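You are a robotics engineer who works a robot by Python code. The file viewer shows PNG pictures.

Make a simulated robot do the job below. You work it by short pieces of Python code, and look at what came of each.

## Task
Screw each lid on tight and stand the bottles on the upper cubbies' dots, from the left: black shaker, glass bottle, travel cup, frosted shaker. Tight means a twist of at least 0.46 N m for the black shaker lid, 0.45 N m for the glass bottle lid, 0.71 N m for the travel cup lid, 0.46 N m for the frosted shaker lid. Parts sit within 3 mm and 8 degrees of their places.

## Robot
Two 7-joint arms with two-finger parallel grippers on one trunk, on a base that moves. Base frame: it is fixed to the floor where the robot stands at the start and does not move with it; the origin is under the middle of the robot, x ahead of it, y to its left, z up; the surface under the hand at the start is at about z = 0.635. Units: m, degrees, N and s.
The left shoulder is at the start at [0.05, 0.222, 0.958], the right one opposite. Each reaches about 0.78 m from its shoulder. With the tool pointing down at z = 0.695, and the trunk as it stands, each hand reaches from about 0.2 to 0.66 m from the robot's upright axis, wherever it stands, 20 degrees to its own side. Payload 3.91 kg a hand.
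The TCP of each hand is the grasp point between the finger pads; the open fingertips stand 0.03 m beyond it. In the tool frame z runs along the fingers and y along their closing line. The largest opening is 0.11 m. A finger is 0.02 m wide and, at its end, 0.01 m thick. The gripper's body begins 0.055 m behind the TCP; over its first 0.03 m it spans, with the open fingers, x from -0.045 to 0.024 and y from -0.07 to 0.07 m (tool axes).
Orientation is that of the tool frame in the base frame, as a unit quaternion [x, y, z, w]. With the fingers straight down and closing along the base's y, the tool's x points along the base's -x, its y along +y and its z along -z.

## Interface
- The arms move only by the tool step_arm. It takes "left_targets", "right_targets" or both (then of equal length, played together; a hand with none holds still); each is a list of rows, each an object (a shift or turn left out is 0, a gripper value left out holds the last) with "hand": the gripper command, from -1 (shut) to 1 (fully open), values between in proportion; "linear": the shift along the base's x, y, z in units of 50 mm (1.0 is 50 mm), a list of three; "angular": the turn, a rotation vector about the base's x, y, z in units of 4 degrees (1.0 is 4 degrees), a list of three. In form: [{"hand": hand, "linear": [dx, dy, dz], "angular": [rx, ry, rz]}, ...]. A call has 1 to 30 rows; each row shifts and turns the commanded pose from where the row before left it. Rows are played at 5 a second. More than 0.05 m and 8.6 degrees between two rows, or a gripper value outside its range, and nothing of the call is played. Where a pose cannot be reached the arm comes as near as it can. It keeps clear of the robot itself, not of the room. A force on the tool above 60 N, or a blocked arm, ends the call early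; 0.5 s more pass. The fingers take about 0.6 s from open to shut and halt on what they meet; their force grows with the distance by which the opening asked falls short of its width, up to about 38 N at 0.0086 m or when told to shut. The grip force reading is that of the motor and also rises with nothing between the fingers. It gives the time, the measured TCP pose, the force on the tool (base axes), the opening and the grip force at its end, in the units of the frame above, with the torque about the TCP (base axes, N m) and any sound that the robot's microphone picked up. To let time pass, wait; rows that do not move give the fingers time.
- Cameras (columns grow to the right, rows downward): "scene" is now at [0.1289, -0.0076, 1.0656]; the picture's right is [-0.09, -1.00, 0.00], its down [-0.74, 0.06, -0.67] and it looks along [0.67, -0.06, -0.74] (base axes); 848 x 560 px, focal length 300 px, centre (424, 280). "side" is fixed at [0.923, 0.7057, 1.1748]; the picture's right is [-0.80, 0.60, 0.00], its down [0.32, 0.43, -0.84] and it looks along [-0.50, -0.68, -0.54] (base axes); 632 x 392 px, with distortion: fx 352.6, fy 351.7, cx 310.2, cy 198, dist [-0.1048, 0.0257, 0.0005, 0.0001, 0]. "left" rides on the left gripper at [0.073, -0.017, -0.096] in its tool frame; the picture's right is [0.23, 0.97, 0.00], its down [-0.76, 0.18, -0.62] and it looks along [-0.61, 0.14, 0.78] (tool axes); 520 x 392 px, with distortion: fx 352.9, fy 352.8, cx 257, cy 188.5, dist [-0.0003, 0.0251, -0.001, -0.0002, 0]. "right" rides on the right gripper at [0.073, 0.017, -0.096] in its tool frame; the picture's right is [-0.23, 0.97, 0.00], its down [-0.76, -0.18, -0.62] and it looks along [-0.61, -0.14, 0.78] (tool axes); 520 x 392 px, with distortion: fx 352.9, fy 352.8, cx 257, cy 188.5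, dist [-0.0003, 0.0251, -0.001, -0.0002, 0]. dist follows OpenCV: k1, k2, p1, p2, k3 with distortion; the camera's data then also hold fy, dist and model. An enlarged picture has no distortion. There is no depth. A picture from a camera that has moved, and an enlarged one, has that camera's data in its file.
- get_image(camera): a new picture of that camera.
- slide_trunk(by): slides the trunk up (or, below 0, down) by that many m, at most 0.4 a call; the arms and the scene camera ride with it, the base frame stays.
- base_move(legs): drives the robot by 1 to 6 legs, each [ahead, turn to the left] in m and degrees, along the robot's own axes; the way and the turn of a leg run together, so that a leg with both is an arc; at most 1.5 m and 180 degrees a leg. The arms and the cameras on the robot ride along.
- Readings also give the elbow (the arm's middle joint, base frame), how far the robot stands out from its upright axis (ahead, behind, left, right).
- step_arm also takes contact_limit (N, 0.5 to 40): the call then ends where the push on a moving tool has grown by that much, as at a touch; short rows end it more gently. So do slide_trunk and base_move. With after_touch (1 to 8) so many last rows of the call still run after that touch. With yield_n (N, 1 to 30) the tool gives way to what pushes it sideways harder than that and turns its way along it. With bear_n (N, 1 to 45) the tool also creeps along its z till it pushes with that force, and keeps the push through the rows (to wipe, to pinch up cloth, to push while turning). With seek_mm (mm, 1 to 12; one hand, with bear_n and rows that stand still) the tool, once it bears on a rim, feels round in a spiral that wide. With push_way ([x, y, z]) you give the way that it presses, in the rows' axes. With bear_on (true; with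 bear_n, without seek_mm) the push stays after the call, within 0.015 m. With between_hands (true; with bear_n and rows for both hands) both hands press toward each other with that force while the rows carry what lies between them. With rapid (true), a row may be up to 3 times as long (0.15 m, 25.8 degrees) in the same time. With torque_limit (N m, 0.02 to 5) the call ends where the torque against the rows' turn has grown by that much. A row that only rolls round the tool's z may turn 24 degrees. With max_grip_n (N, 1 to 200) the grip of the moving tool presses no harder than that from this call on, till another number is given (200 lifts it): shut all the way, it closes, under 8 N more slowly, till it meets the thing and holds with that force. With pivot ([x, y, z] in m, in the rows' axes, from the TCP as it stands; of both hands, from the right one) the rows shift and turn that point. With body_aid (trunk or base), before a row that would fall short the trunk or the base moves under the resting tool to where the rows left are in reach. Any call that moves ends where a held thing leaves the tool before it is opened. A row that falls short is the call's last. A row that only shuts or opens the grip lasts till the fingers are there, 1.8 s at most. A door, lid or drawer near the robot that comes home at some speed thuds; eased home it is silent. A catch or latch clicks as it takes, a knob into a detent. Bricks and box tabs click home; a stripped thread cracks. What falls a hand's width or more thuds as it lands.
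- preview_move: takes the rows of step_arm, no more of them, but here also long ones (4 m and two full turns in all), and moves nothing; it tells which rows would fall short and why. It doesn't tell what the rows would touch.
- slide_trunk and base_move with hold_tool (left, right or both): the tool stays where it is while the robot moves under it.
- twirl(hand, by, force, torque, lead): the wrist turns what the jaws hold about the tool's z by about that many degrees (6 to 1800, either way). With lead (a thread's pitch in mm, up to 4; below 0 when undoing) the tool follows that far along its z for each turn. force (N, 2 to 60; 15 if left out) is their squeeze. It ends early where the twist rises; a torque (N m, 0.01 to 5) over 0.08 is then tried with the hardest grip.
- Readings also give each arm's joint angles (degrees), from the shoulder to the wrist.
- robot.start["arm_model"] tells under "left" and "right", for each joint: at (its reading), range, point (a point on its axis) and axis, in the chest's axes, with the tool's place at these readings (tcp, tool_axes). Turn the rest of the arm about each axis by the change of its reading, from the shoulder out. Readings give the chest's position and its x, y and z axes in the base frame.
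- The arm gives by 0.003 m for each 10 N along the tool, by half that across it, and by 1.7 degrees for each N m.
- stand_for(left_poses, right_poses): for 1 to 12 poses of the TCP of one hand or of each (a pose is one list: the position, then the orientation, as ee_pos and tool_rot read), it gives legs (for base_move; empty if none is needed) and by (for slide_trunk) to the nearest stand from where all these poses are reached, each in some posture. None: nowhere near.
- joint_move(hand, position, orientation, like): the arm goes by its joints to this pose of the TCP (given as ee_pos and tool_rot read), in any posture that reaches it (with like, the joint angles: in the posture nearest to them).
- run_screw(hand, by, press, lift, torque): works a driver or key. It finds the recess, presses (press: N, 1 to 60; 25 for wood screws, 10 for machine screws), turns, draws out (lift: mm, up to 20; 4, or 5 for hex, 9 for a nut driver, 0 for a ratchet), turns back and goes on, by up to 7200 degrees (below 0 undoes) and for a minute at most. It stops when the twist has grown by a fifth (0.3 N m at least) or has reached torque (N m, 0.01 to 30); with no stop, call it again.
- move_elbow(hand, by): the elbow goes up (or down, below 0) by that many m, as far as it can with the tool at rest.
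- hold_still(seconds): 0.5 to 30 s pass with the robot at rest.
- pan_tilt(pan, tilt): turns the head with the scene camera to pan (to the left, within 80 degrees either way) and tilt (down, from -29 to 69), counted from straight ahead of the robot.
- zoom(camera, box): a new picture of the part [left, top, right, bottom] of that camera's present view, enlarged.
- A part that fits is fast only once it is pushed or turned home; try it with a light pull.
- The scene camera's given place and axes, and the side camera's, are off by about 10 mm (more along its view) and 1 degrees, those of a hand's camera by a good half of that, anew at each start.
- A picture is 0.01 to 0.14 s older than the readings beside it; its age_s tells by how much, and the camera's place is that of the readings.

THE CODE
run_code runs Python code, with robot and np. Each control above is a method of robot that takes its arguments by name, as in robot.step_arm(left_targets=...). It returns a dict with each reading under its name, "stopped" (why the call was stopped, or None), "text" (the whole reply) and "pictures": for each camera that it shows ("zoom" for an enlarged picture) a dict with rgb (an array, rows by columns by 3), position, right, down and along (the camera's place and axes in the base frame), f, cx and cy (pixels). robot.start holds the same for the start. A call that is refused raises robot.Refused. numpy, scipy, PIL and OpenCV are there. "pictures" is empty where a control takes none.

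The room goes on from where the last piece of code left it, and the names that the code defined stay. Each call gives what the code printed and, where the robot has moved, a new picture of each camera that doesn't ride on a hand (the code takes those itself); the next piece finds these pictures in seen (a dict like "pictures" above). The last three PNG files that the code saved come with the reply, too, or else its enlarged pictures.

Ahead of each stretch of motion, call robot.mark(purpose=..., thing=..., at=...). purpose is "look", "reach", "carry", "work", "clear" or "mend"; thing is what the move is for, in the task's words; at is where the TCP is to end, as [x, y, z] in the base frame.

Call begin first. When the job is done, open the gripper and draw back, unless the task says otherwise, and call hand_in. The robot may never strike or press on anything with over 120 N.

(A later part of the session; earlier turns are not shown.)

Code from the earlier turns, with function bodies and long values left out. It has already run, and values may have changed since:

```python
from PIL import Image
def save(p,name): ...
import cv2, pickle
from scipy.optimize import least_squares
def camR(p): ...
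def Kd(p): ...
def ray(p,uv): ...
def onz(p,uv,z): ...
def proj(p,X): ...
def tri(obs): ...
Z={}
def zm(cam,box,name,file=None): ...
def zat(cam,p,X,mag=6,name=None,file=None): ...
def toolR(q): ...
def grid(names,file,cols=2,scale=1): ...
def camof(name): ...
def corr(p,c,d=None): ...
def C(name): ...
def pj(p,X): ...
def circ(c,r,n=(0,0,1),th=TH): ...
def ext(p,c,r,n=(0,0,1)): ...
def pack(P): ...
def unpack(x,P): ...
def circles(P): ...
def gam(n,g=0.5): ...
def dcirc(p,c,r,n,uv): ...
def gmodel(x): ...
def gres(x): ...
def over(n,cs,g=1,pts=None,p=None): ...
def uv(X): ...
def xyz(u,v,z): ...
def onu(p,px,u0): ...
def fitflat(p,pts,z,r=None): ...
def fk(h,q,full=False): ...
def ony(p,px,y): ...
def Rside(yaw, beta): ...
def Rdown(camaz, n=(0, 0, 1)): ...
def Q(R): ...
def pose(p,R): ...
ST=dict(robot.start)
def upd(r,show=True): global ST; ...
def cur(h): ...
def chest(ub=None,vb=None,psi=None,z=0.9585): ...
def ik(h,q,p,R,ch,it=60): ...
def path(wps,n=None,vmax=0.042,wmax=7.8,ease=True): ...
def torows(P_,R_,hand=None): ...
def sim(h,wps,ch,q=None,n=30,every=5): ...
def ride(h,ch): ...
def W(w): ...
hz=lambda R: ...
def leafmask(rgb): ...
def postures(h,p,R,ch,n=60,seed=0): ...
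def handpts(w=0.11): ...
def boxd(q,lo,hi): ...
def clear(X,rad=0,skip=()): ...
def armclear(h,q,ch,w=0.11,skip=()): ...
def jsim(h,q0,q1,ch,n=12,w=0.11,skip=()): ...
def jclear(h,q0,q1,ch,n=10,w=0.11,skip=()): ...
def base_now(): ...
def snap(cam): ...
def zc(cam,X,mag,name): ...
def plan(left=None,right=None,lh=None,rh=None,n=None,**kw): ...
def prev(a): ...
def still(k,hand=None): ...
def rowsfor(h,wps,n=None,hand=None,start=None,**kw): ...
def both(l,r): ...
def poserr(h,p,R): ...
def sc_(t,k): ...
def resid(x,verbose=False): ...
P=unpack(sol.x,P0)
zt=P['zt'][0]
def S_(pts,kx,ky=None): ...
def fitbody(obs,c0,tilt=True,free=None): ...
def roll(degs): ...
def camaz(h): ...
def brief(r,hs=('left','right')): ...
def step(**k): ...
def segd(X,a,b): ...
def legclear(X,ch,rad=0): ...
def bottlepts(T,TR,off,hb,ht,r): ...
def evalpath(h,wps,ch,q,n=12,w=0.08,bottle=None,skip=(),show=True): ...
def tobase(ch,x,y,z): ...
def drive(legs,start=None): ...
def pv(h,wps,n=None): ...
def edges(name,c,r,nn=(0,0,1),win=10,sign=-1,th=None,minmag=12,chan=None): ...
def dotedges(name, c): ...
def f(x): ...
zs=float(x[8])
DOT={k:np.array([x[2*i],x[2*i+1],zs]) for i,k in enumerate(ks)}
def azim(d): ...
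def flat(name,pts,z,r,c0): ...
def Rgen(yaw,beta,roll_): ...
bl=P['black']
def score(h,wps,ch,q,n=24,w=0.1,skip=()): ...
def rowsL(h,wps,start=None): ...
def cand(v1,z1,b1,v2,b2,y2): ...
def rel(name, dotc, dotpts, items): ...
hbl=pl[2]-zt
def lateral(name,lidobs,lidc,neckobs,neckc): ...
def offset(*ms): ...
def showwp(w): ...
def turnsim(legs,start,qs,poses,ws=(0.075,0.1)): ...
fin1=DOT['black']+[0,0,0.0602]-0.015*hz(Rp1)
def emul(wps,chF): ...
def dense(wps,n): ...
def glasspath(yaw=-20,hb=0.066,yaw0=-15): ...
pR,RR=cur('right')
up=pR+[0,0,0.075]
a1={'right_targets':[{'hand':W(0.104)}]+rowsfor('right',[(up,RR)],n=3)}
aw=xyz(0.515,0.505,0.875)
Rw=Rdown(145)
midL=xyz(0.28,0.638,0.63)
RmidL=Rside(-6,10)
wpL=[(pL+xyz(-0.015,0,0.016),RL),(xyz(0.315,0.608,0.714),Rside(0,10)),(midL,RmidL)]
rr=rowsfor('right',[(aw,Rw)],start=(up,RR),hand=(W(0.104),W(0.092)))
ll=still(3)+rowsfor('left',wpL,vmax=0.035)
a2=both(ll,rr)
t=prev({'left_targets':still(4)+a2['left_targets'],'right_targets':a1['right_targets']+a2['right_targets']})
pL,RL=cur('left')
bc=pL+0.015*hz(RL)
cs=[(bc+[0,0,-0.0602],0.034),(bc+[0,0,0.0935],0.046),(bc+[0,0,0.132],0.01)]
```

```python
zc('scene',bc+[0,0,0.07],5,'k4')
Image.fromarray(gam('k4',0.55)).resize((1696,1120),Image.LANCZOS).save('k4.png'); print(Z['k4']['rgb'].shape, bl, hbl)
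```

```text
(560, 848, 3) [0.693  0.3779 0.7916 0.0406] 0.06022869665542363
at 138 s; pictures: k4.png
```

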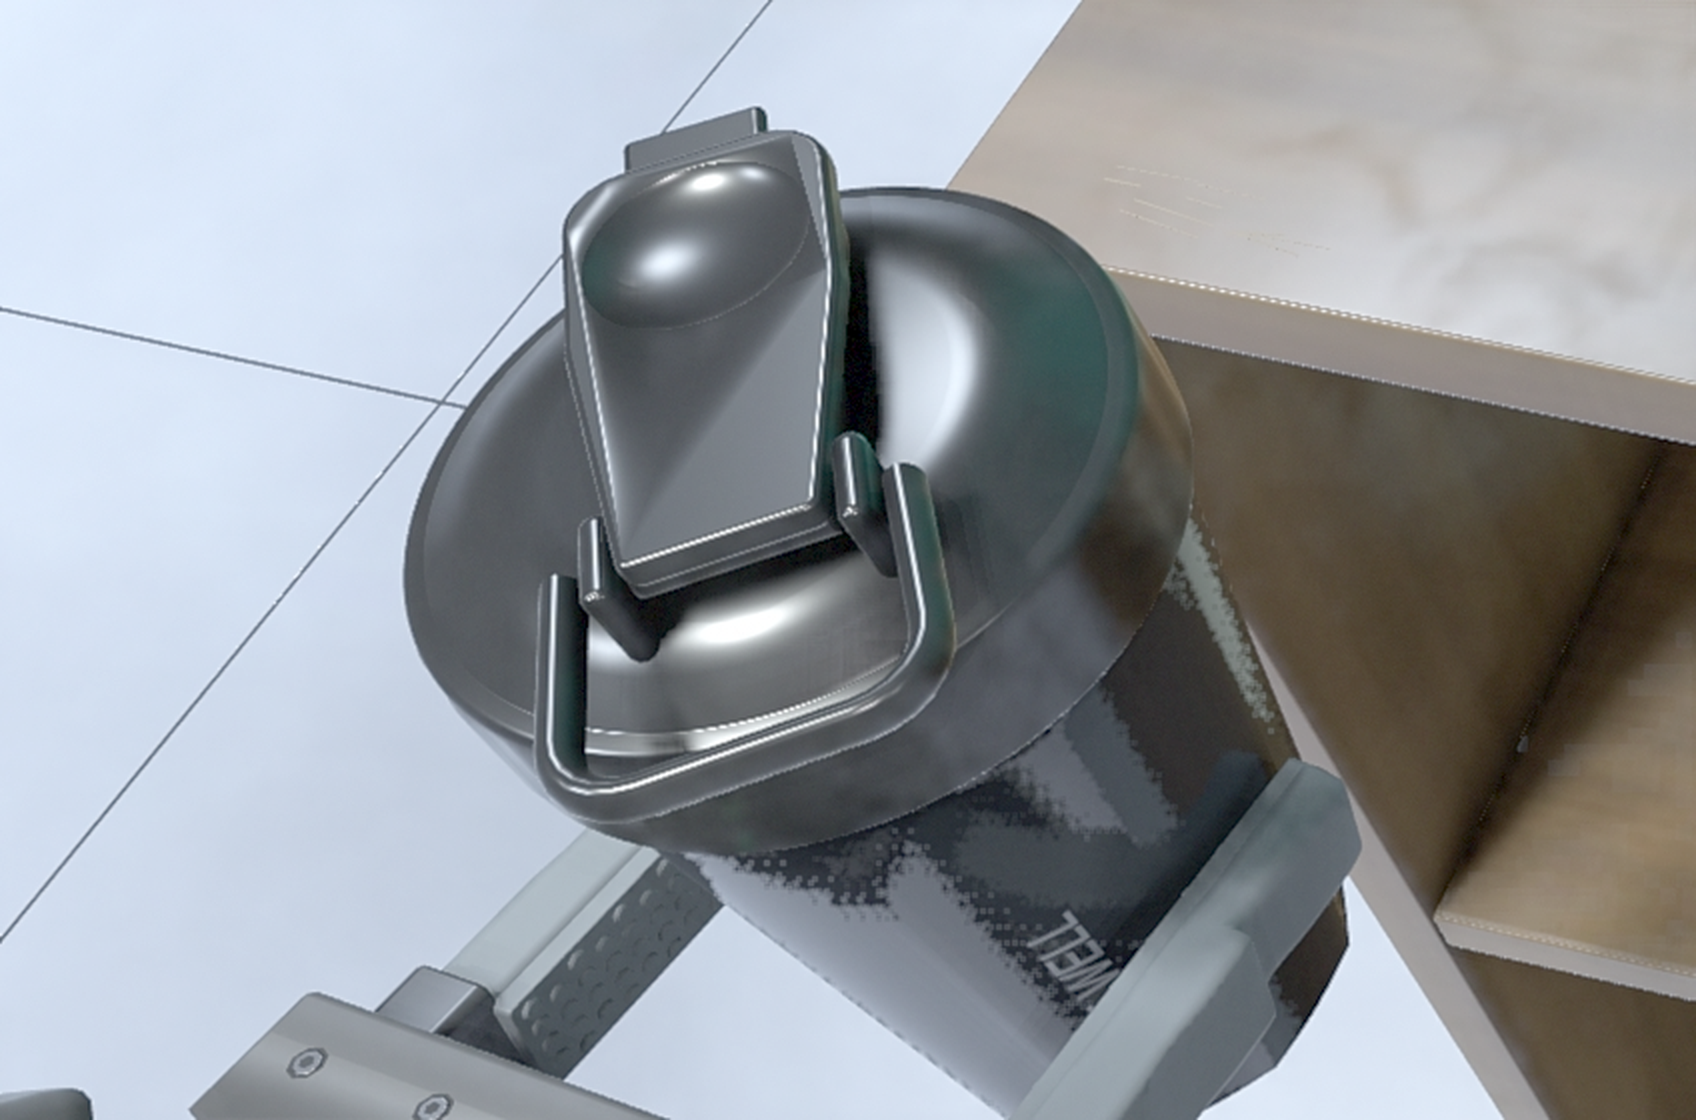

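```python
sk4=S_([(600,833),(660,849),(740,852),(850,835),(960,790),(1050,732),(1120,657),(1170,572),(1192,490)],2)
sk3=S_([(440,252),(470,290),(520,328),(580,360),(650,385),(720,392),(790,384),(835,358)],2,784/389)
ft3=S_([(386,580),(420,658),(510,720),(612,727),(668,672)],2,784/389); ft4=S_([(1348,945),(1278,1062)],2)
def f(x): return np.r_[dcirc(C('k4'),x[:3],x[3],(0,0,1),sk4),dcirc(C('k3'),x[:3],x[3],(0,0,1),sk3)]
s=least_squares(f,[*(bc+[0,0,0.08]),0.046],x_scale=0.01); print('skirt',uv(s.x[:3]-bc)*1000,s.x[3],s.fun.round(1))
def f(x): return np.r_[dcirc(C('k4'),[x[0],x[1],bc[2]-hbl],x[2],(0,0,1),ft4),dcirc(C('k3'),[x[0],x[1],bc[2]-hbl],x[2],(0,0,1),ft3)]
s=least_squares(f,[*bc[:2],0.033],x_scale=0.01); print('foot',uv(np.r_[s.x[:2],bc[2]]-bc)*1000,s.x[2],s.fun.round(1))
print(poserr('left',midL,RmidL))
```

```text
skirt [ 0.7466 -2.3896 73.4413] 0.04532206328613118 [ 3.   1.3 -0.4  0.  -0.   0.9 -1.  -2.3 -2.9  5.   4.3  1.8  0.1 -0.2 -1.9 -2.  -4.2]
foot [ 0.6296 -1.7249  0.    ] 0.030608887633766013 [-1.1 -1.3  3.4 -0.  -2.2 -1.   2.2]
(array([ 0.3,  1.5, -0.8]), array([0.15, 0.13, 1.24]))
at 138 s; pictures: none, as the robot has not moved
```

```python
Wc=np.r_[P['W'][:2],zt+0.032]
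robot.mark(purpose='reach',thing='glass bottle lid',at=Wc.tolist())
r=upd(robot.base_move(legs=[[0.018,32]],hold_tool='both'),False); brief(r); print(base_now(), r['stands out'], r['head pan, tilt'])
```

```text
t 143.4 stopped: None
left uvz [0.2797 0.6409 0.6282] F [0.1, -0.5, -1.1] Fm None T [0.0, 0.0, -0.02] w 0.0743 g 38.3 
   q [46.2, 38.2, -99.7, 103.9, -70.8, -26.9, -57.6] camaz -3.6 z [ 0.981 -0.075 -0.177] elbow [-0.139  0.769  0.79 ]
right uvz [0.516  0.5061 0.8749] F [0.5, 0.6, 0.7] Fm None T [-0.02, 0.01, 0.01] w 0.092 g 0.0 
   q [81.8, 51.9, -59.2, 97.6, 88.1, -114.9, 129.9] camaz 144.0 z [-0.003 -0.006 -1.   ] elbow [0.514 0.245 0.944]
(array([0.0134, 0.3434, 0.9624]), np.float64(49.89)) [0.51, 0.293, 0.454, 0.518] [-4.9, 47.7]
at 143 s; pictures: scene, side
```

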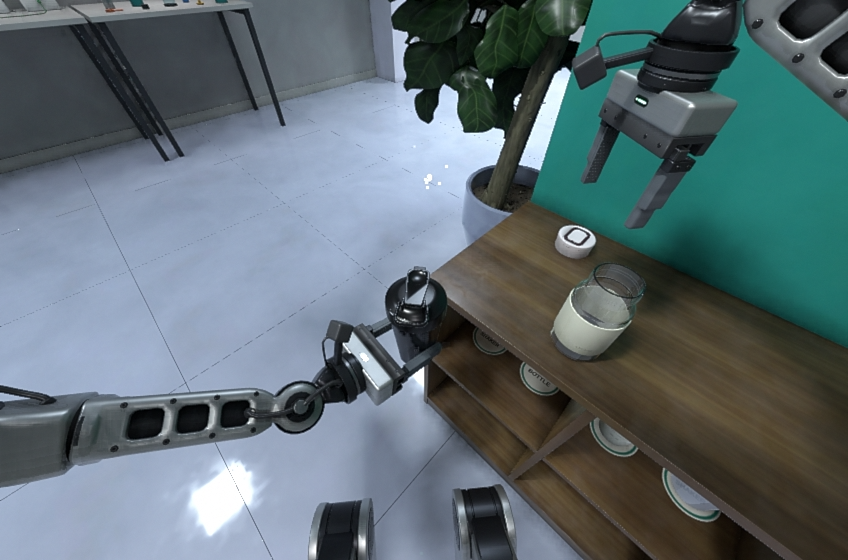

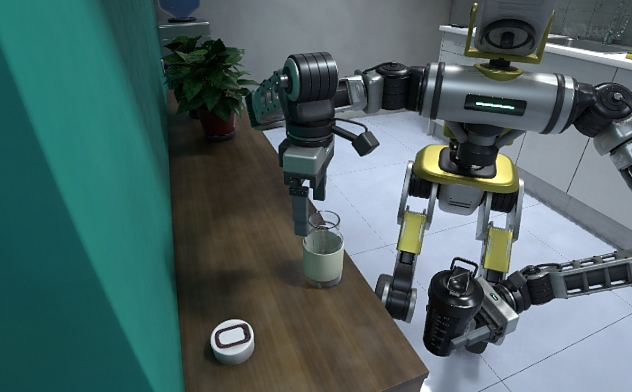

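```python
Wl=P['W']; gl=P['glass']
zc('scene',Wl[:3]-[0,0,0.012],6,'w1'); zc('side',Wl[:3]-[0,0,0.012],6,'w2'); zc('scene',gl[:3]-[0,0,0.07],4,'w3'); zc('side',gl[:3]-[0,0,0.07],4,'w4')
cw=[(Wl[:3],0.035),(np.r_[Wl[:2],zt],0.0358)]; cg=[(gl[:3],gl[3]),(np.r_[gl[:2],zt],0.038)]
grid([over('w1',cw,0.8),over('w2',cw,0.8),over('w3',cg,0.8),over('w4',cg,0.8)],'w14.png',cols=2)
```

```text
at 143 s; pictures: w14.png
```

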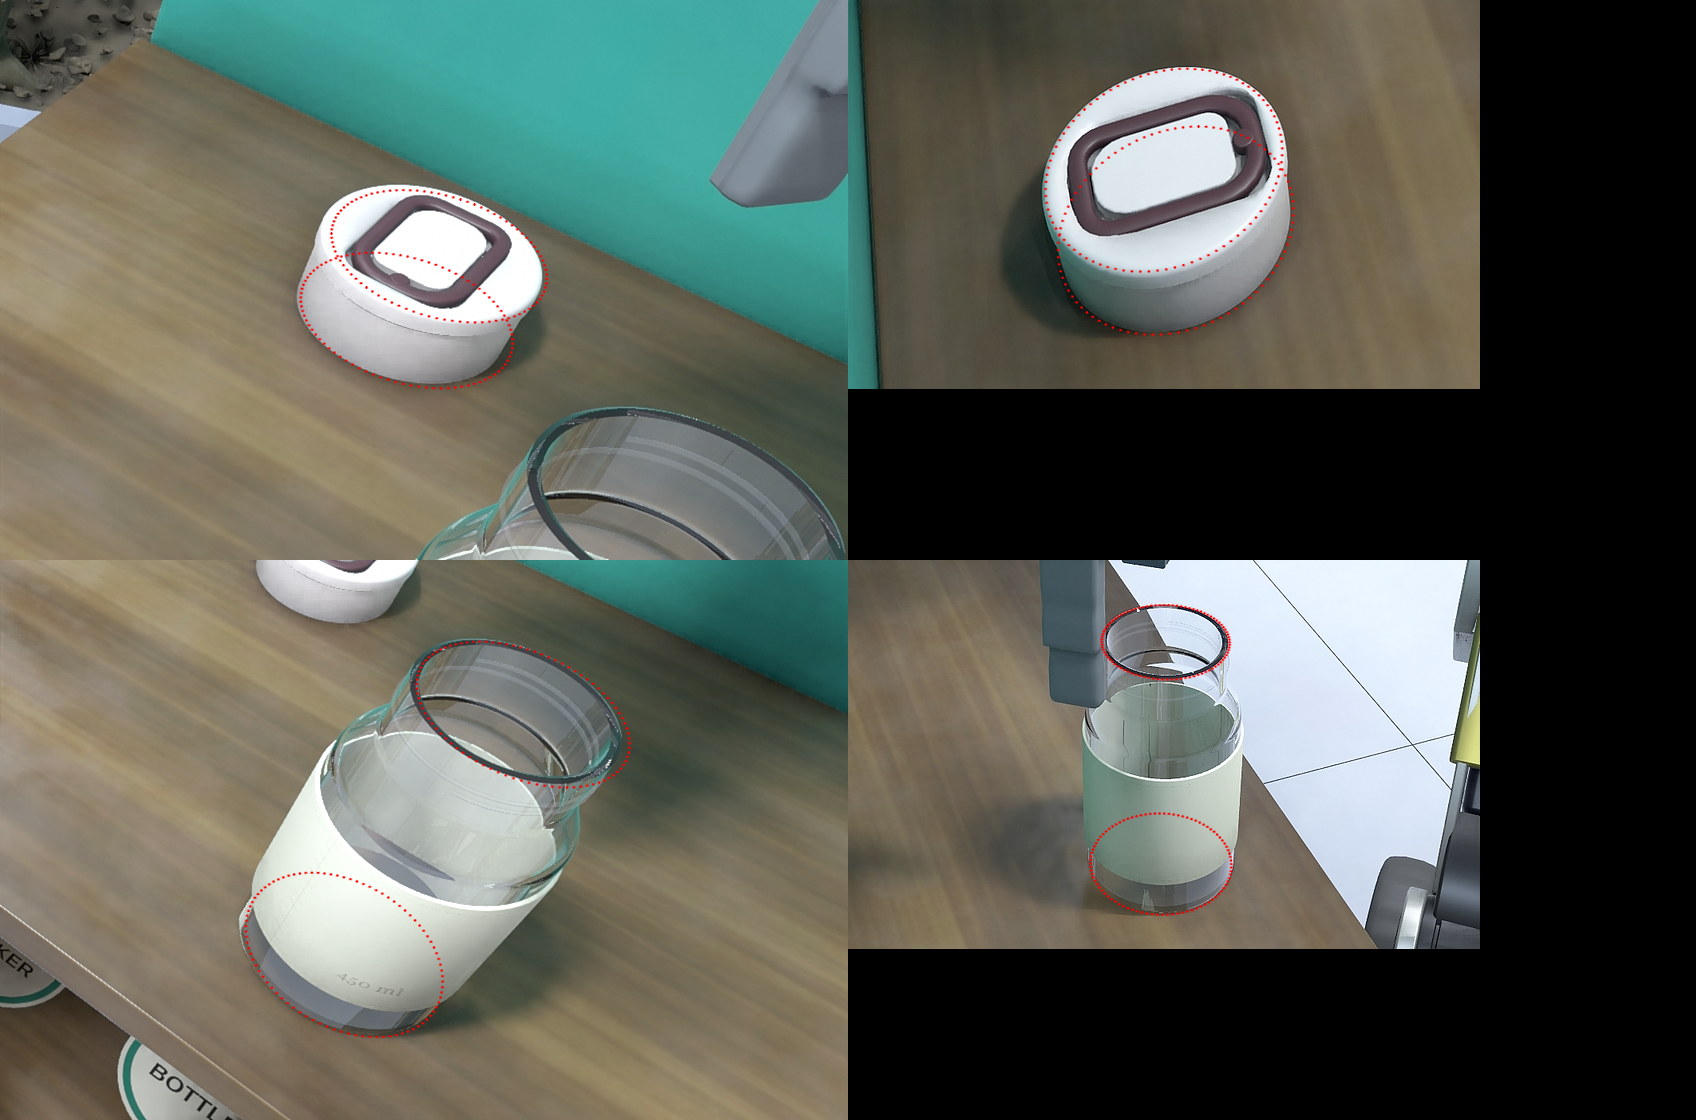

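```python
Wc=np.r_[P['W'][:2],zt+0.035]; Rw2=Rdown(180)
wp=[(Wc+xyz(-0.025,-0.005,0.115),Rdown(176)),(Wc+[0,0,0.04],Rw2)]
evalpath('right',[cur('right')]+wp,chest(),ST['right_joint angles'],n=5,w=0.092,skip=('W',))
a={'right_targets':rowsfor('right',wp,vmax=0.038)}
if 'every row is in reach' in prev(a):
    r=step(**a); print(poserr('right',*wp[-1]))
    zc('side',Wc+[0,0,0.0],4,'w5'); zc('scene',Wc+[0,0,0.0],5,'w6'); zc('right',Wl[:3],1.5,'w7')
    p,R=cur('right'); tips=np.array([p+R@[x,s*0.046,0.03] for x in(-.01,.01) for s in(-1,1)])
    grid([over('w5',cw,0.8,tips),over('w6',cw,0.8,tips),over('w7',cw,0.8,tips)],'w57.png',cols=2)
```

```text
0 [0.516 0.506 0.875] [  82.   52.  -60.   98.   88. -115.  130.] 0.0 el [0.51 0.24 0.95] ('glass', 0.061) ('glass', 0.162) legs 0.289 None
1 [0.543 0.515 0.868] [  81.   50.  -58.   91.   84. -115.  119.] 0.0 el [0.51 0.25 0.94] ('glass', 0.055) ('glass', 0.154) legs 0.296 None
2 [0.597 0.532 0.842] [  76.   44.  -51.   76.   71. -115.   94.] 0.0 el [0.51 0.28 0.92] ('glass', 0.073) ('wall', 0.106) legs 0.288 None
3 [0.644 0.546 0.797] [  68.   32.  -33.   60.   47. -114.   64.] 0.0 el [0.49 0.33 0.88] ('wall', 0.066) ('wall', 0.059) legs 0.263 None
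4 [0.669 0.551 0.742] [  62.   14.    7.   48.    0. -111.   36.] 0.0 el [0.44 0.39 0.85] ('wall', 0.043) ('glass', 0.009) legs 0.22 None
5 [0.675 0.552 0.713] [  62.   14.    7.   43.    1. -106.   35.] 0.0 el [0.44 0.39 0.84] ('wall', 0.038) ('glass', 0.007) legs 0.219 None
9 rows: every row is in reach
t 145.6 stopped: None
   right joints allow a turn about the tool's z of: [110.0, -220.0]
left uvz [0.2797 0.6408 0.6282] F [0.2, 0.1, -1.9] Fm None T [0.03, 0.03, 0.02] w 0.0743 g 37.5 
   q [46.3, 38.2, -99.8, 104.0, -70.7, -27.0, -57.7] camaz -3.0 z [ 0.981 -0.073 -0.18 ] elbow [-0.141  0.771  0.791]
right uvz [0.6746 0.553  0.7145] F [-0.3, 0.1, -0.7] Fm None T [-0.03, 0.01, 0.02] w 0.092 g 0.1 
   q [78.8, 36.6, -76.9, 44.0, 79.3, -87.7, 56.6] camaz 179.9 z [ 0.004  0.003 -1.   ] elbow [0.498 0.324 0.92 ]
(array([-0.6,  0.9,  1.4]), array([ 0.08, -0.24, -0.11]))
at 146 s; pictures: scene, side, w57.png
```

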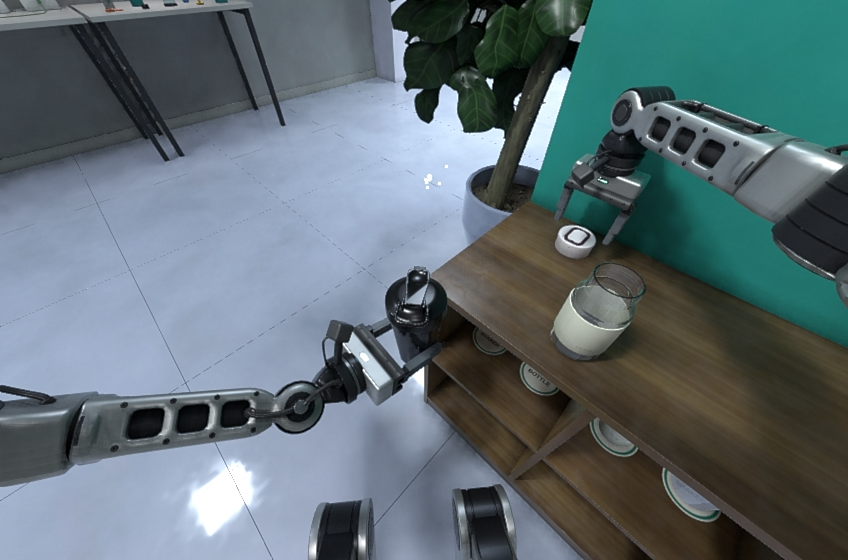

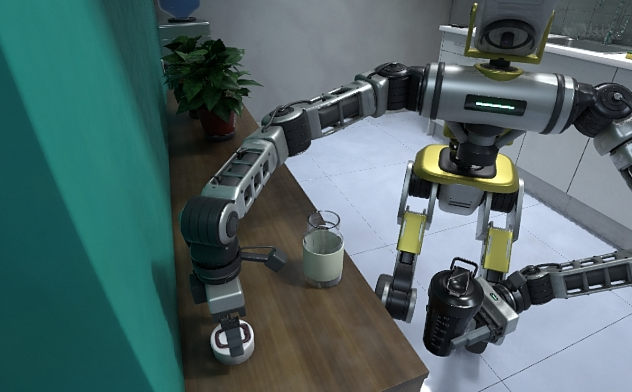

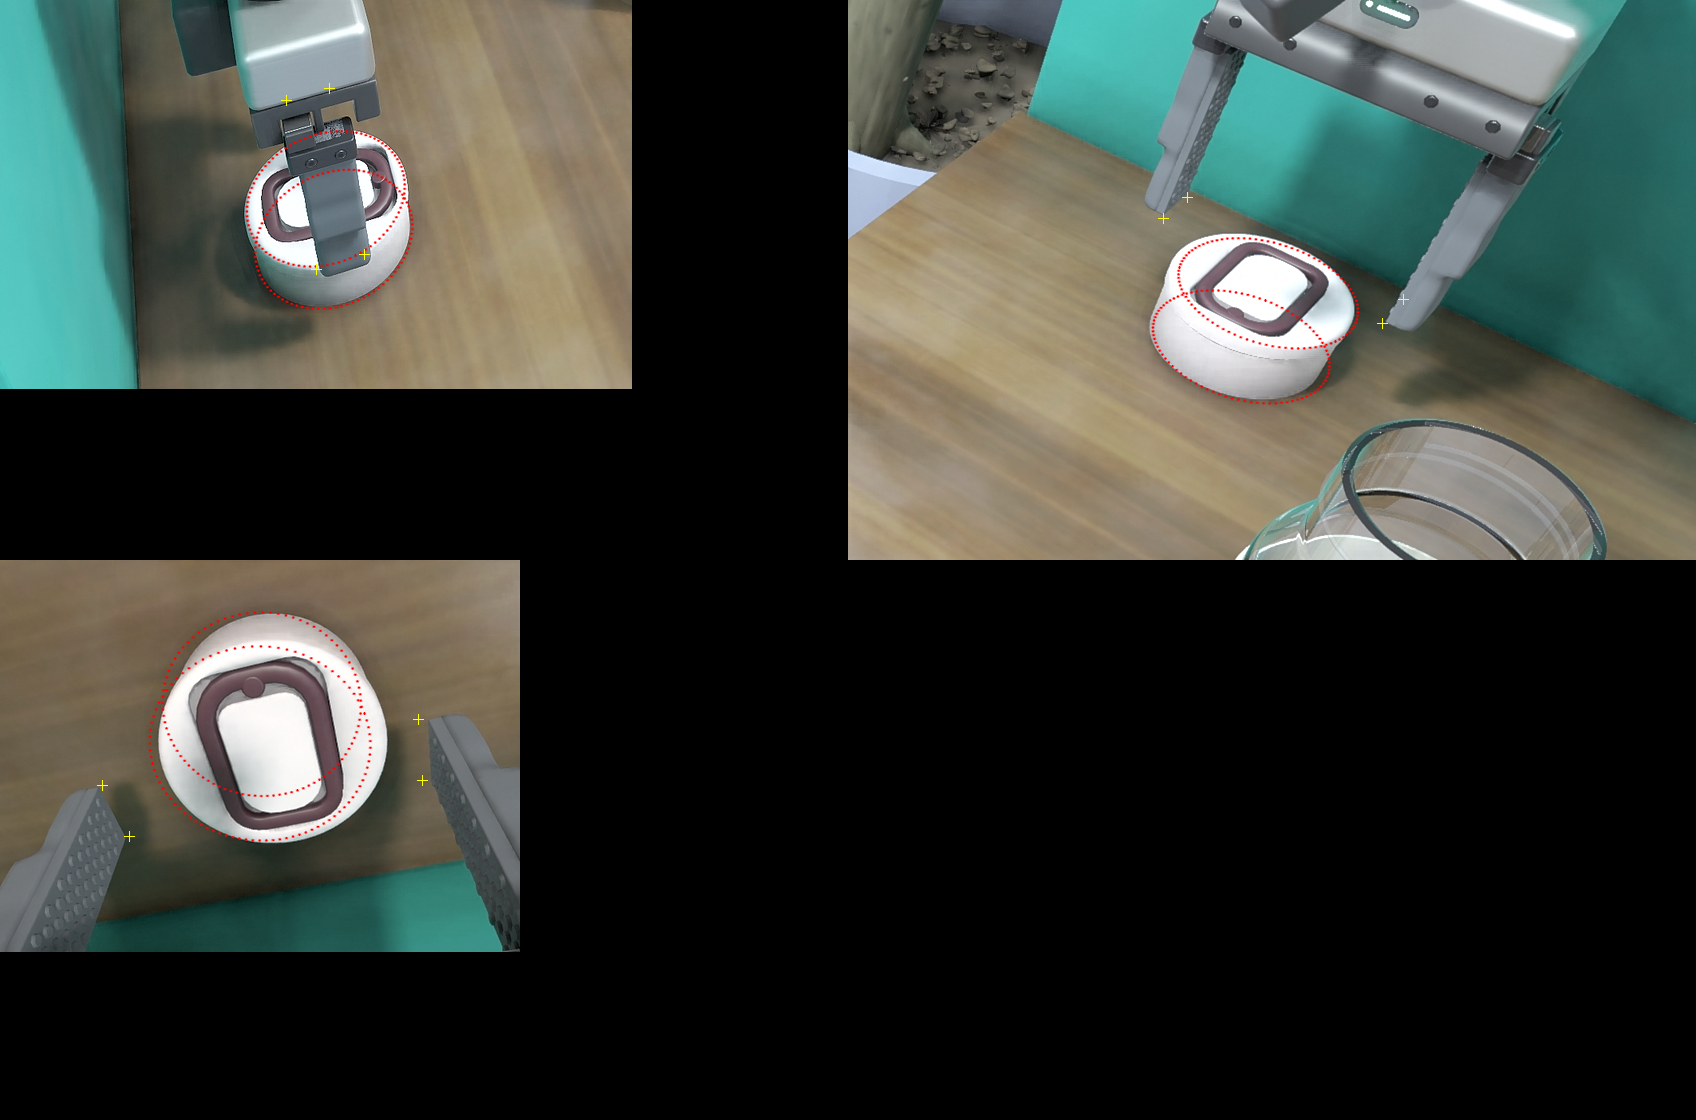

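```python
d=xyz(0.0,0.003,-0.0405)
rows=[{'linear':list(d*f/0.05)} for f in (0.3,0.4,0.3)]+[{'hand':-1}]
r=step(right_targets=rows)
zc('side',Wc+[0,0,0.0],4,'w5'); zc('scene',Wc+[0,0,0.0],5,'w6'); zc('right',cur('right')[0],1.2,'w7')
p,R=cur('right'); cw2=[(np.r_[p[:2],Wl[2]],0.036),(np.r_[p[:2],zt],0.0353)]
grid([over('w5',cw2,0.8),over('w6',cw2,0.8),over('w7',cw2,0.8)],'w58.png',cols=2)
```

```text
t 147.4 stopped: None
   right joints allow a turn about the tool's z of: [120.0, -220.0]
left uvz [0.2797 0.6409 0.6282] F [-0.8, -0.5, -1.9] Fm None T [0.04, 0.04, 0.0] w 0.0743 g 37.5 
   q [46.3, 38.2, -99.8, 104.0, -70.7, -27.0, -57.7] camaz -3.0 z [ 0.981 -0.073 -0.18 ] elbow [-0.141  0.771  0.791]
right uvz [0.6759 0.5566 0.6723] F [0.2, 0.0, 0.0] Fm None T [-0.02, -0.02, 0.0] w 0.0713 g 38.5 
   q [75.1, 33.4, -76.5, 38.1, 78.4, -83.2, 54.1] camaz 179.8 z [-0.001  0.004 -1.   ] elbow [0.492 0.335 0.901]
at 147 s; pictures: scene, side, w58.png
```

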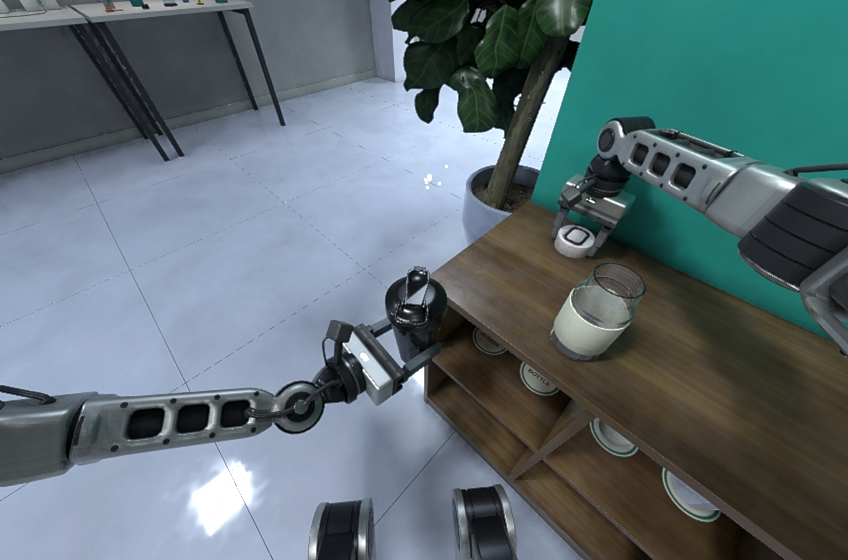

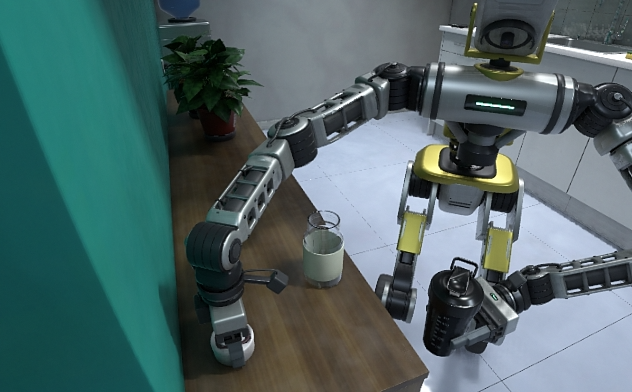

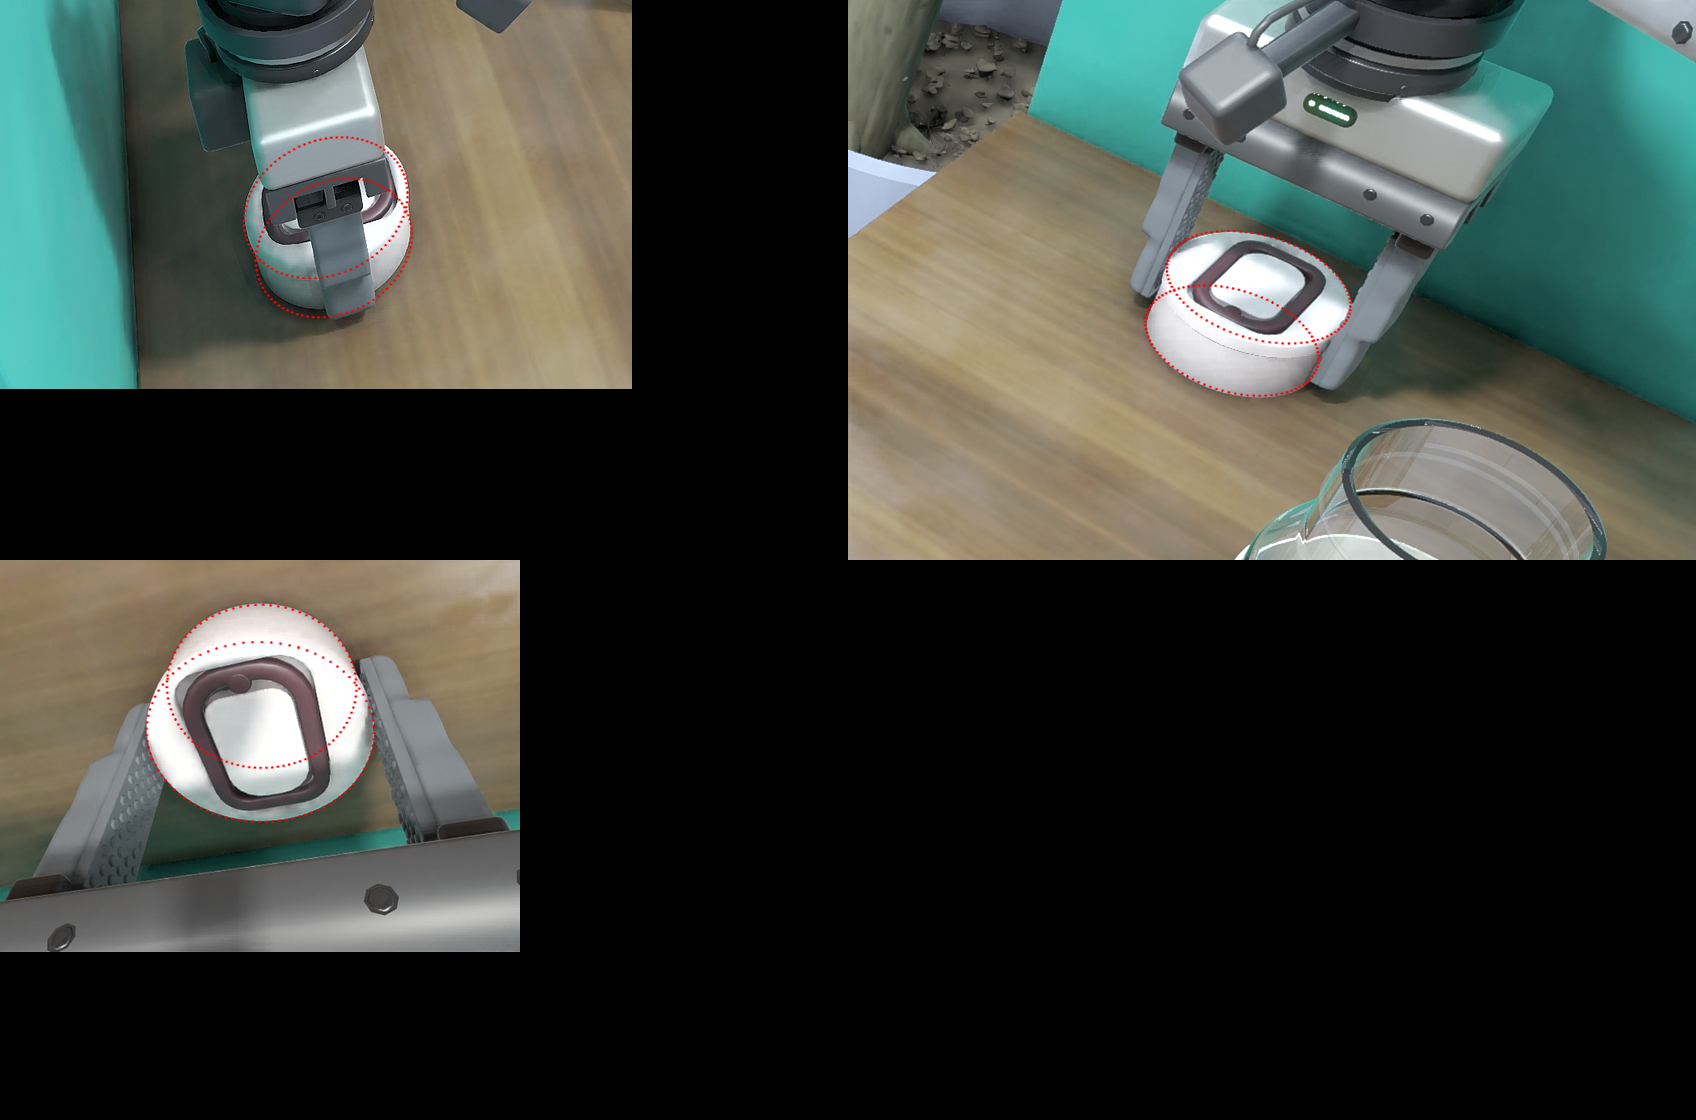

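```python
p,R=cur('right'); hW=p[2]-zt; print('hW',hW)
wait=xyz(0.50,0.385,0.85); Rwait=Rdown(275)
wp=[(p+xyz(-0.006,-0.002,0.05),Rdown(183)),(xyz(0.60,0.485,0.825),Rdown(222)),(wait,Rwait)]
q=evalpath('right',[cur('right')]+wp,chest(),ST['right_joint angles'],n=8,w=0.072,skip=('W',))
qs2,ch2,b2=turnsim([[0,-53]],None,{'left':np.array(ST['left_joint angles']),'right':q},{'left':cur('left'),'right':(wait,Rwait)})
a={'right_targets':rowsfor('right',wp,wmax=8.2)}; prev(a)
```

```text
hW 0.03422869665542361
0 [0.676 0.557 0.672] [ 75.  33. -76.  37.  78. -83.  54.] 0.0 el [0.49 0.34 0.9 ] ('top', 0.004) ('wall', 0.027) legs 0.264 None
1 [0.673 0.556 0.706] [ 78.  36. -76.  43.  79. -87.  54.] 0.0 el [0.5  0.33 0.91] ('top', 0.038) ('wall', 0.03) legs 0.271 None
2 [0.657 0.545 0.759] [ 82.  42. -76.  55.  80. -94.  49.] 0.0 el [0.51 0.3  0.93] ('wall', 0.052) ('wall', 0.046) legs 0.284 None
3 [0.627 0.513 0.804] [ 85.  51. -75.  73.  84. -99.  42.] 0.0 el [0.51 0.25 0.95] ('wall', 0.077) ('wall', 0.076) legs 0.301 None
4 [0.596 0.481 0.827] [  87.   59.  -75.   87.   87. -102.   33.] 0.0 el [0.51 0.21 0.96] ('glass', 0.07) ('wall', 0.107) legs 0.313 None
5 [0.567 0.452 0.838] [  87.   65.  -74.   98.   91. -103.   22.] 0.0 el [0.51 0.18 0.96] ('glass', 0.03) ('wall', 0.136) legs 0.302 None
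6 [0.537 0.422 0.846] [  88.   72.  -73.  108.   94. -104.   11.] 0.0 el [0.5  0.15 0.96] ('glass', 0.032) ('wall', 0.166) legs 0.295 None
7 [0.512 0.397 0.85 ] [  88.   77.  -72.  116.   97. -104.    1.] 0.0 el [0.49 0.12 0.97] ('glass', 0.036) ('wall', 0.191) legs 0.267 None
8 [0.5   0.385 0.85 ] [  88.   80.  -72.  120.   98. -104.   -4.] 0.0 el [0.48 0.11 0.97] ('glass', 0.037) ('glass', 0.198) legs 0.256 None
39  l [ 43.  49. -99. 111. -70. -35. -59.] e0.000 el[-0.11  0.8   0.8 ] ('top', 0.24) legs0.115 r [  89.   62.  -73.  111.   95. -105.   -6.] e0.000 el[0.48 0.11 0.96] ('glass', 0.197) legs0.26
29  l [ 37.  58. -99. 116. -72. -45. -57.] e0.000 el[-0.08  0.83  0.82] ('top', 0.24) legs0.109 r [  90.   45.  -75.  100.   93. -105.  -10.] e0.000 el[0.46 0.11 0.97] ('glass', 0.197) legs0.263
18  l [  31.   67. -101.  120.  -75.  -56.  -54.] e0.000 el[-0.03  0.84  0.84] ('top', 0.24) legs0.114 r [  91.   28.  -76.   89.   90. -104.  -16.] e0.000 el[0.43 0.11 0.97] ('glass', 0.197) legs0.251
7  l [  25.   73. -103.  123.  -78.  -69.  -50.] e0.000 el[0.04 0.85 0.86] ('top', 0.24) legs0.107 r [  92.   12.  -77.   75.   88. -103.  -24.] e0.000 el[0.39 0.13 0.97] ('glass', 0.197) legs0.226
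-3  l [  17.   77. -106.  123.  -80.  -84.  -46.] e0.000 el[0.11 0.85 0.88] ('top', 0.24) legs0.099 r [  93.   -5.  -77.   60.   86. -102.  -34.] e0.000 el[0.35 0.15 0.98] ('glass', 0.198) legs0.191
14 rows: every row is in reach
at 147 s; pictures: scene, side
```

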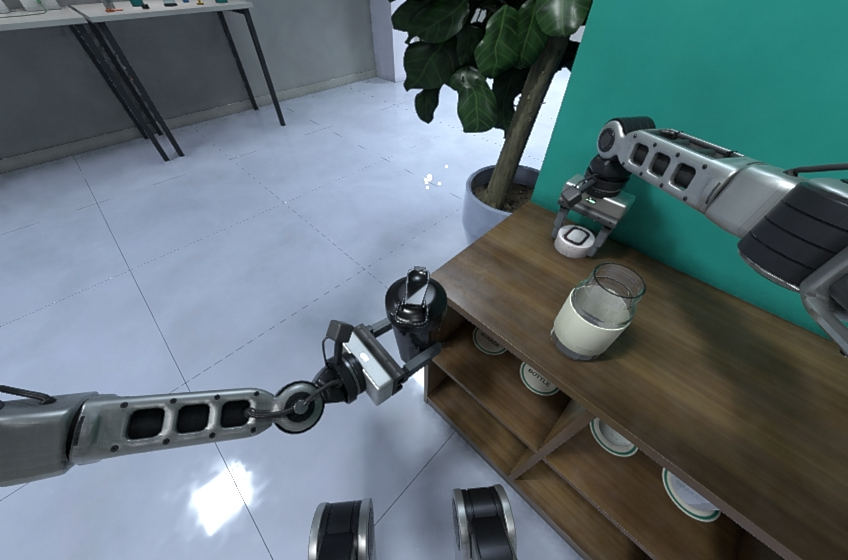

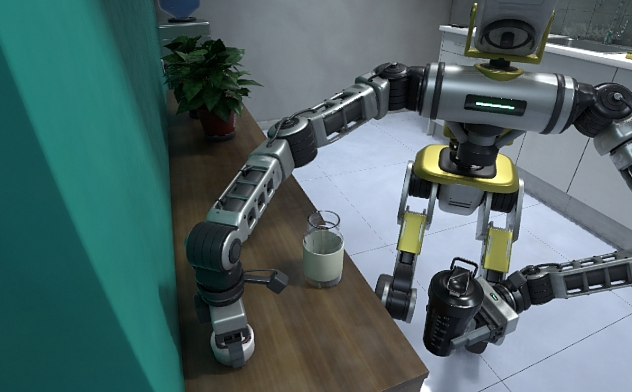

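```python
robot.mark(purpose='carry',thing='glass bottle lid',at=wait.tolist())
r=step(**a)
if r['stopped'] is None and np.linalg.norm(cur('right')[0]-wait)<0.006 and r['right_gripper_width']>0.069:
    robot.mark(purpose='carry',thing='black shaker',at=fin1.tolist())
    r=upd(robot.base_move(legs=[[0,-53.5]],hold_tool='both'),False); brief(r); print(base_now(), r['stands out'], r['head pan, tilt'])
```

```text
t 150.6 stopped: None
   right joints allow a turn about the tool's z of: [170.0, -160.0]
left uvz [0.2797 0.6409 0.6282] F [0.3, -0.3, -1.8] Fm None T [0.06, 0.02, -0.02] w 0.0743 g 38.1 
   q [46.3, 38.2, -99.8, 104.0, -70.6, -27.0, -57.7] camaz -3.4 z [ 0.981 -0.075 -0.18 ] elbow [-0.141  0.771  0.791]
right uvz [0.4972 0.3853 0.8492] F [0.3, 0.1, -1.0] Fm None T [0.0, 0.01, 0.0] w 0.0713 g 38.1 
   q [82.9, 79.8, -66.2, 120.2, 97.4, -105.0, -4.4] camaz -84.5 z [ 0.002  0.003 -1.   ] elbow [0.483 0.107 0.963]
t 158.9 stopped: None
left uvz [0.2759 0.6437 0.6296] F [-0.8, -0.3, -0.9] Fm None T [0.04, 0.05, 0.0] w 0.0743 g 37.9 
   q [13.6, 76.2, -103.0, 122.0, -80.5, -83.7, -45.4] camaz -1.4 z [ 0.982 -0.064 -0.178] elbow [0.105 0.846 0.881]
right uvz [0.4992 0.3909 0.8496] F [-1.4, -0.5, 0.0] Fm None T [0.02, -0.01, -0.01] w 0.0713 g 37.6 
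   q [91.7, -5.5, -76.7, 59.6, 84.7, -102.2, -34.1] camaz -83.9 z [ 0.002 -0.001 -1.   ] elbow [0.351 0.152 0.982]
(array([0.0134, 0.3441, 0.9662]), np.float64(-2.84)) [0.541, 0.293, 0.571, 0.293] [-4.9, 47.7]
at 159 s; pictures: scene, side
```

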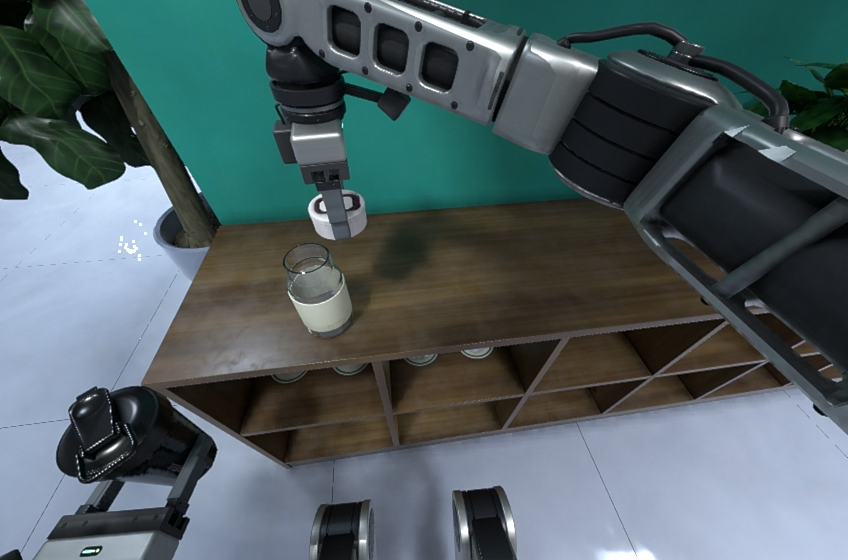

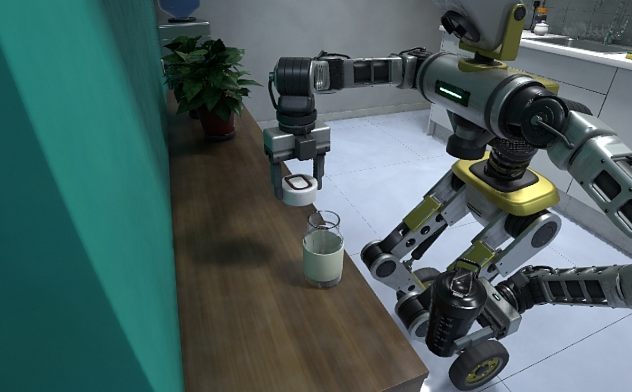

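```python
zc('scene',xyz(0.42,0.55,0.47),2.6,'c1'); zc('left',xyz(0.5,0.6,0.4),1,'c2')
def line(a,b,n=25): return np.linspace(a,b,n)
E=np.r_[line(xyz(0.387,0.689,zs),xyz(0.387,0.689,0.614)),line(xyz(0.387,0.374,zs),xyz(0.387,0.374,0.614)),line(xyz(0.387,0.374,0.614),xyz(0.387,0.689,0.614)),line(xyz(0.387,0.374,zs),xyz(0.387,0.689,zs)),line(xyz(0.387,0.689,zs),xyz(0.74,0.689,zs))]
def overE(n,cs,g,E):
    im=over(n,cs,g)
    for q in pj(C(n),E):
        if np.all(np.abs(q)<5000): cv2.circle(im,(int(round(q[0]*16)),int(round(q[1]*16))),16,(255,255,0),-1,cv2.LINE_AA,4)
    return im
cd=[(DOT['black'],0.05),(DOT['glass'],0.05)]
grid([overE('c1',cd,0.6,E),overE('c2',cd,0.6,E)],'c12.png',cols=2)
Rp1=Rside(3,10); fin1=DOT['black']+[0,0,hbl]-0.015*hz(Rp1)
wpP1=[(xyz(0.287,0.630,0.53),Rside(-4,10)),(xyz(0.325,0.614,0.460),Rside(-3,10)),(xyz(0.43,0.604,0.443),Rside(1,10)),(fin1+[0,0,0.01],Rp1)]
q=evalpath('left',[cur('left')]+wpP1+[(fin1,Rp1)],chest(),ST['left_joint angles'],n=12,w=0.075,bottle=(0.015,0.06,0.135,0.047))
a={'left_targets':rowsfor('left',wpP1,vmax=0.032)}; prev(a); prev({'left_targets':a['left_targets']+[{'linear':[0,0,-0.26]}]})
```

```text
0 [0.276 0.644 0.63 ] [  14.   76. -103.  122.  -80.  -84.  -46.] 0.0 el [0.11 0.85 0.88] ('top', 0.077) ('top', 0.244) legs 0.098 ('top', 0.051)
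1 [0.276 0.642 0.614] [  13.   74. -103.  119.  -80.  -84.  -45.] 0.0 el [0.11 0.84 0.87] ('top', 0.076) ('top', 0.243) legs 0.093 ('top', 0.051)
2 [0.279 0.638 0.582] [  13.   68. -103.  112.  -80.  -84.  -43.] 0.0 el [0.11 0.83 0.84] ('sideL', 0.074) ('top', 0.237) legs 0.08 ('top', 0.05)
3 [0.284 0.632 0.544] [  13.   62. -102.  102.  -79.  -84.  -40.] 0.0 el [0.12 0.81 0.81] ('sideL', 0.069) ('top', 0.228) legs 0.064 ('top', 0.043)
4 [0.293 0.626 0.508] [  12.   55. -102.   93.  -78.  -83.  -37.] 0.0 el [0.12 0.79 0.78] ('sideL', 0.061) ('top', 0.219) legs 0.047 ('top', 0.034)
5 [0.31  0.618 0.474] [  13.   48. -101.   83.  -76.  -81.  -34.] 0.0 el [0.13 0.77 0.76] ('sideL', 0.049) ('top', 0.206) legs 0.034 ('top', 0.018)
6 [0.342 0.611 0.455] [ 15.  44. -99.  75. -74. -78. -32.] 0.0 el [0.14 0.75 0.74] ('sideL', 0.032) ('sideL', 0.184) legs 0.031 ('top', 0.024)
7 [0.379 0.607 0.449] [ 18.  40. -98.  71. -72. -74. -32.] 0.0 el [0.15 0.74 0.74] ('sideL', 0.033) ('sideL', 0.155) legs 0.034 ('top', 0.03)
8 [0.417 0.604 0.445] [ 21.  37. -96.  65. -69. -70. -31.] 0.0 el [0.17 0.72 0.73] ('sideL', 0.025) ('sideL', 0.124) legs 0.036 ('shelf', 0.027)
9 [0.456 0.605 0.44 ] [ 24.  33. -95.  58. -68. -66. -29.] 0.0 el [0.18 0.71 0.73] ('sideL', 0.016) ('sideL', 0.093) legs 0.044 ('shelf', 0.023)
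10 [0.494 0.606 0.437] [ 27.  29. -95.  49. -68. -61. -25.] 0.0 el [0.2  0.69 0.72] ('sideL', 0.015) ('sideL', 0.065) legs 0.061 ('shelf', 0.02)
11 [0.526 0.608 0.432] [ 29.  23. -95.  37. -69. -57. -19.] 0.0 el [0.21 0.65 0.72] ('sideL', 0.013) ('sideL', 0.047) legs 0.079 ('shelf', 0.014)
12 [0.529 0.608 0.418] [ 29.  16. -97.  23. -72. -55. -11.] 0.0 el [0.21 0.62 0.71] ('sideL', 0.014) ('sideL', 0.046) legs 0.079 ('shelf', 0.0)
14 rows: every row is in reach
15 rows: every row is in reach
at 159 s; pictures: scene, side, c12.png
```

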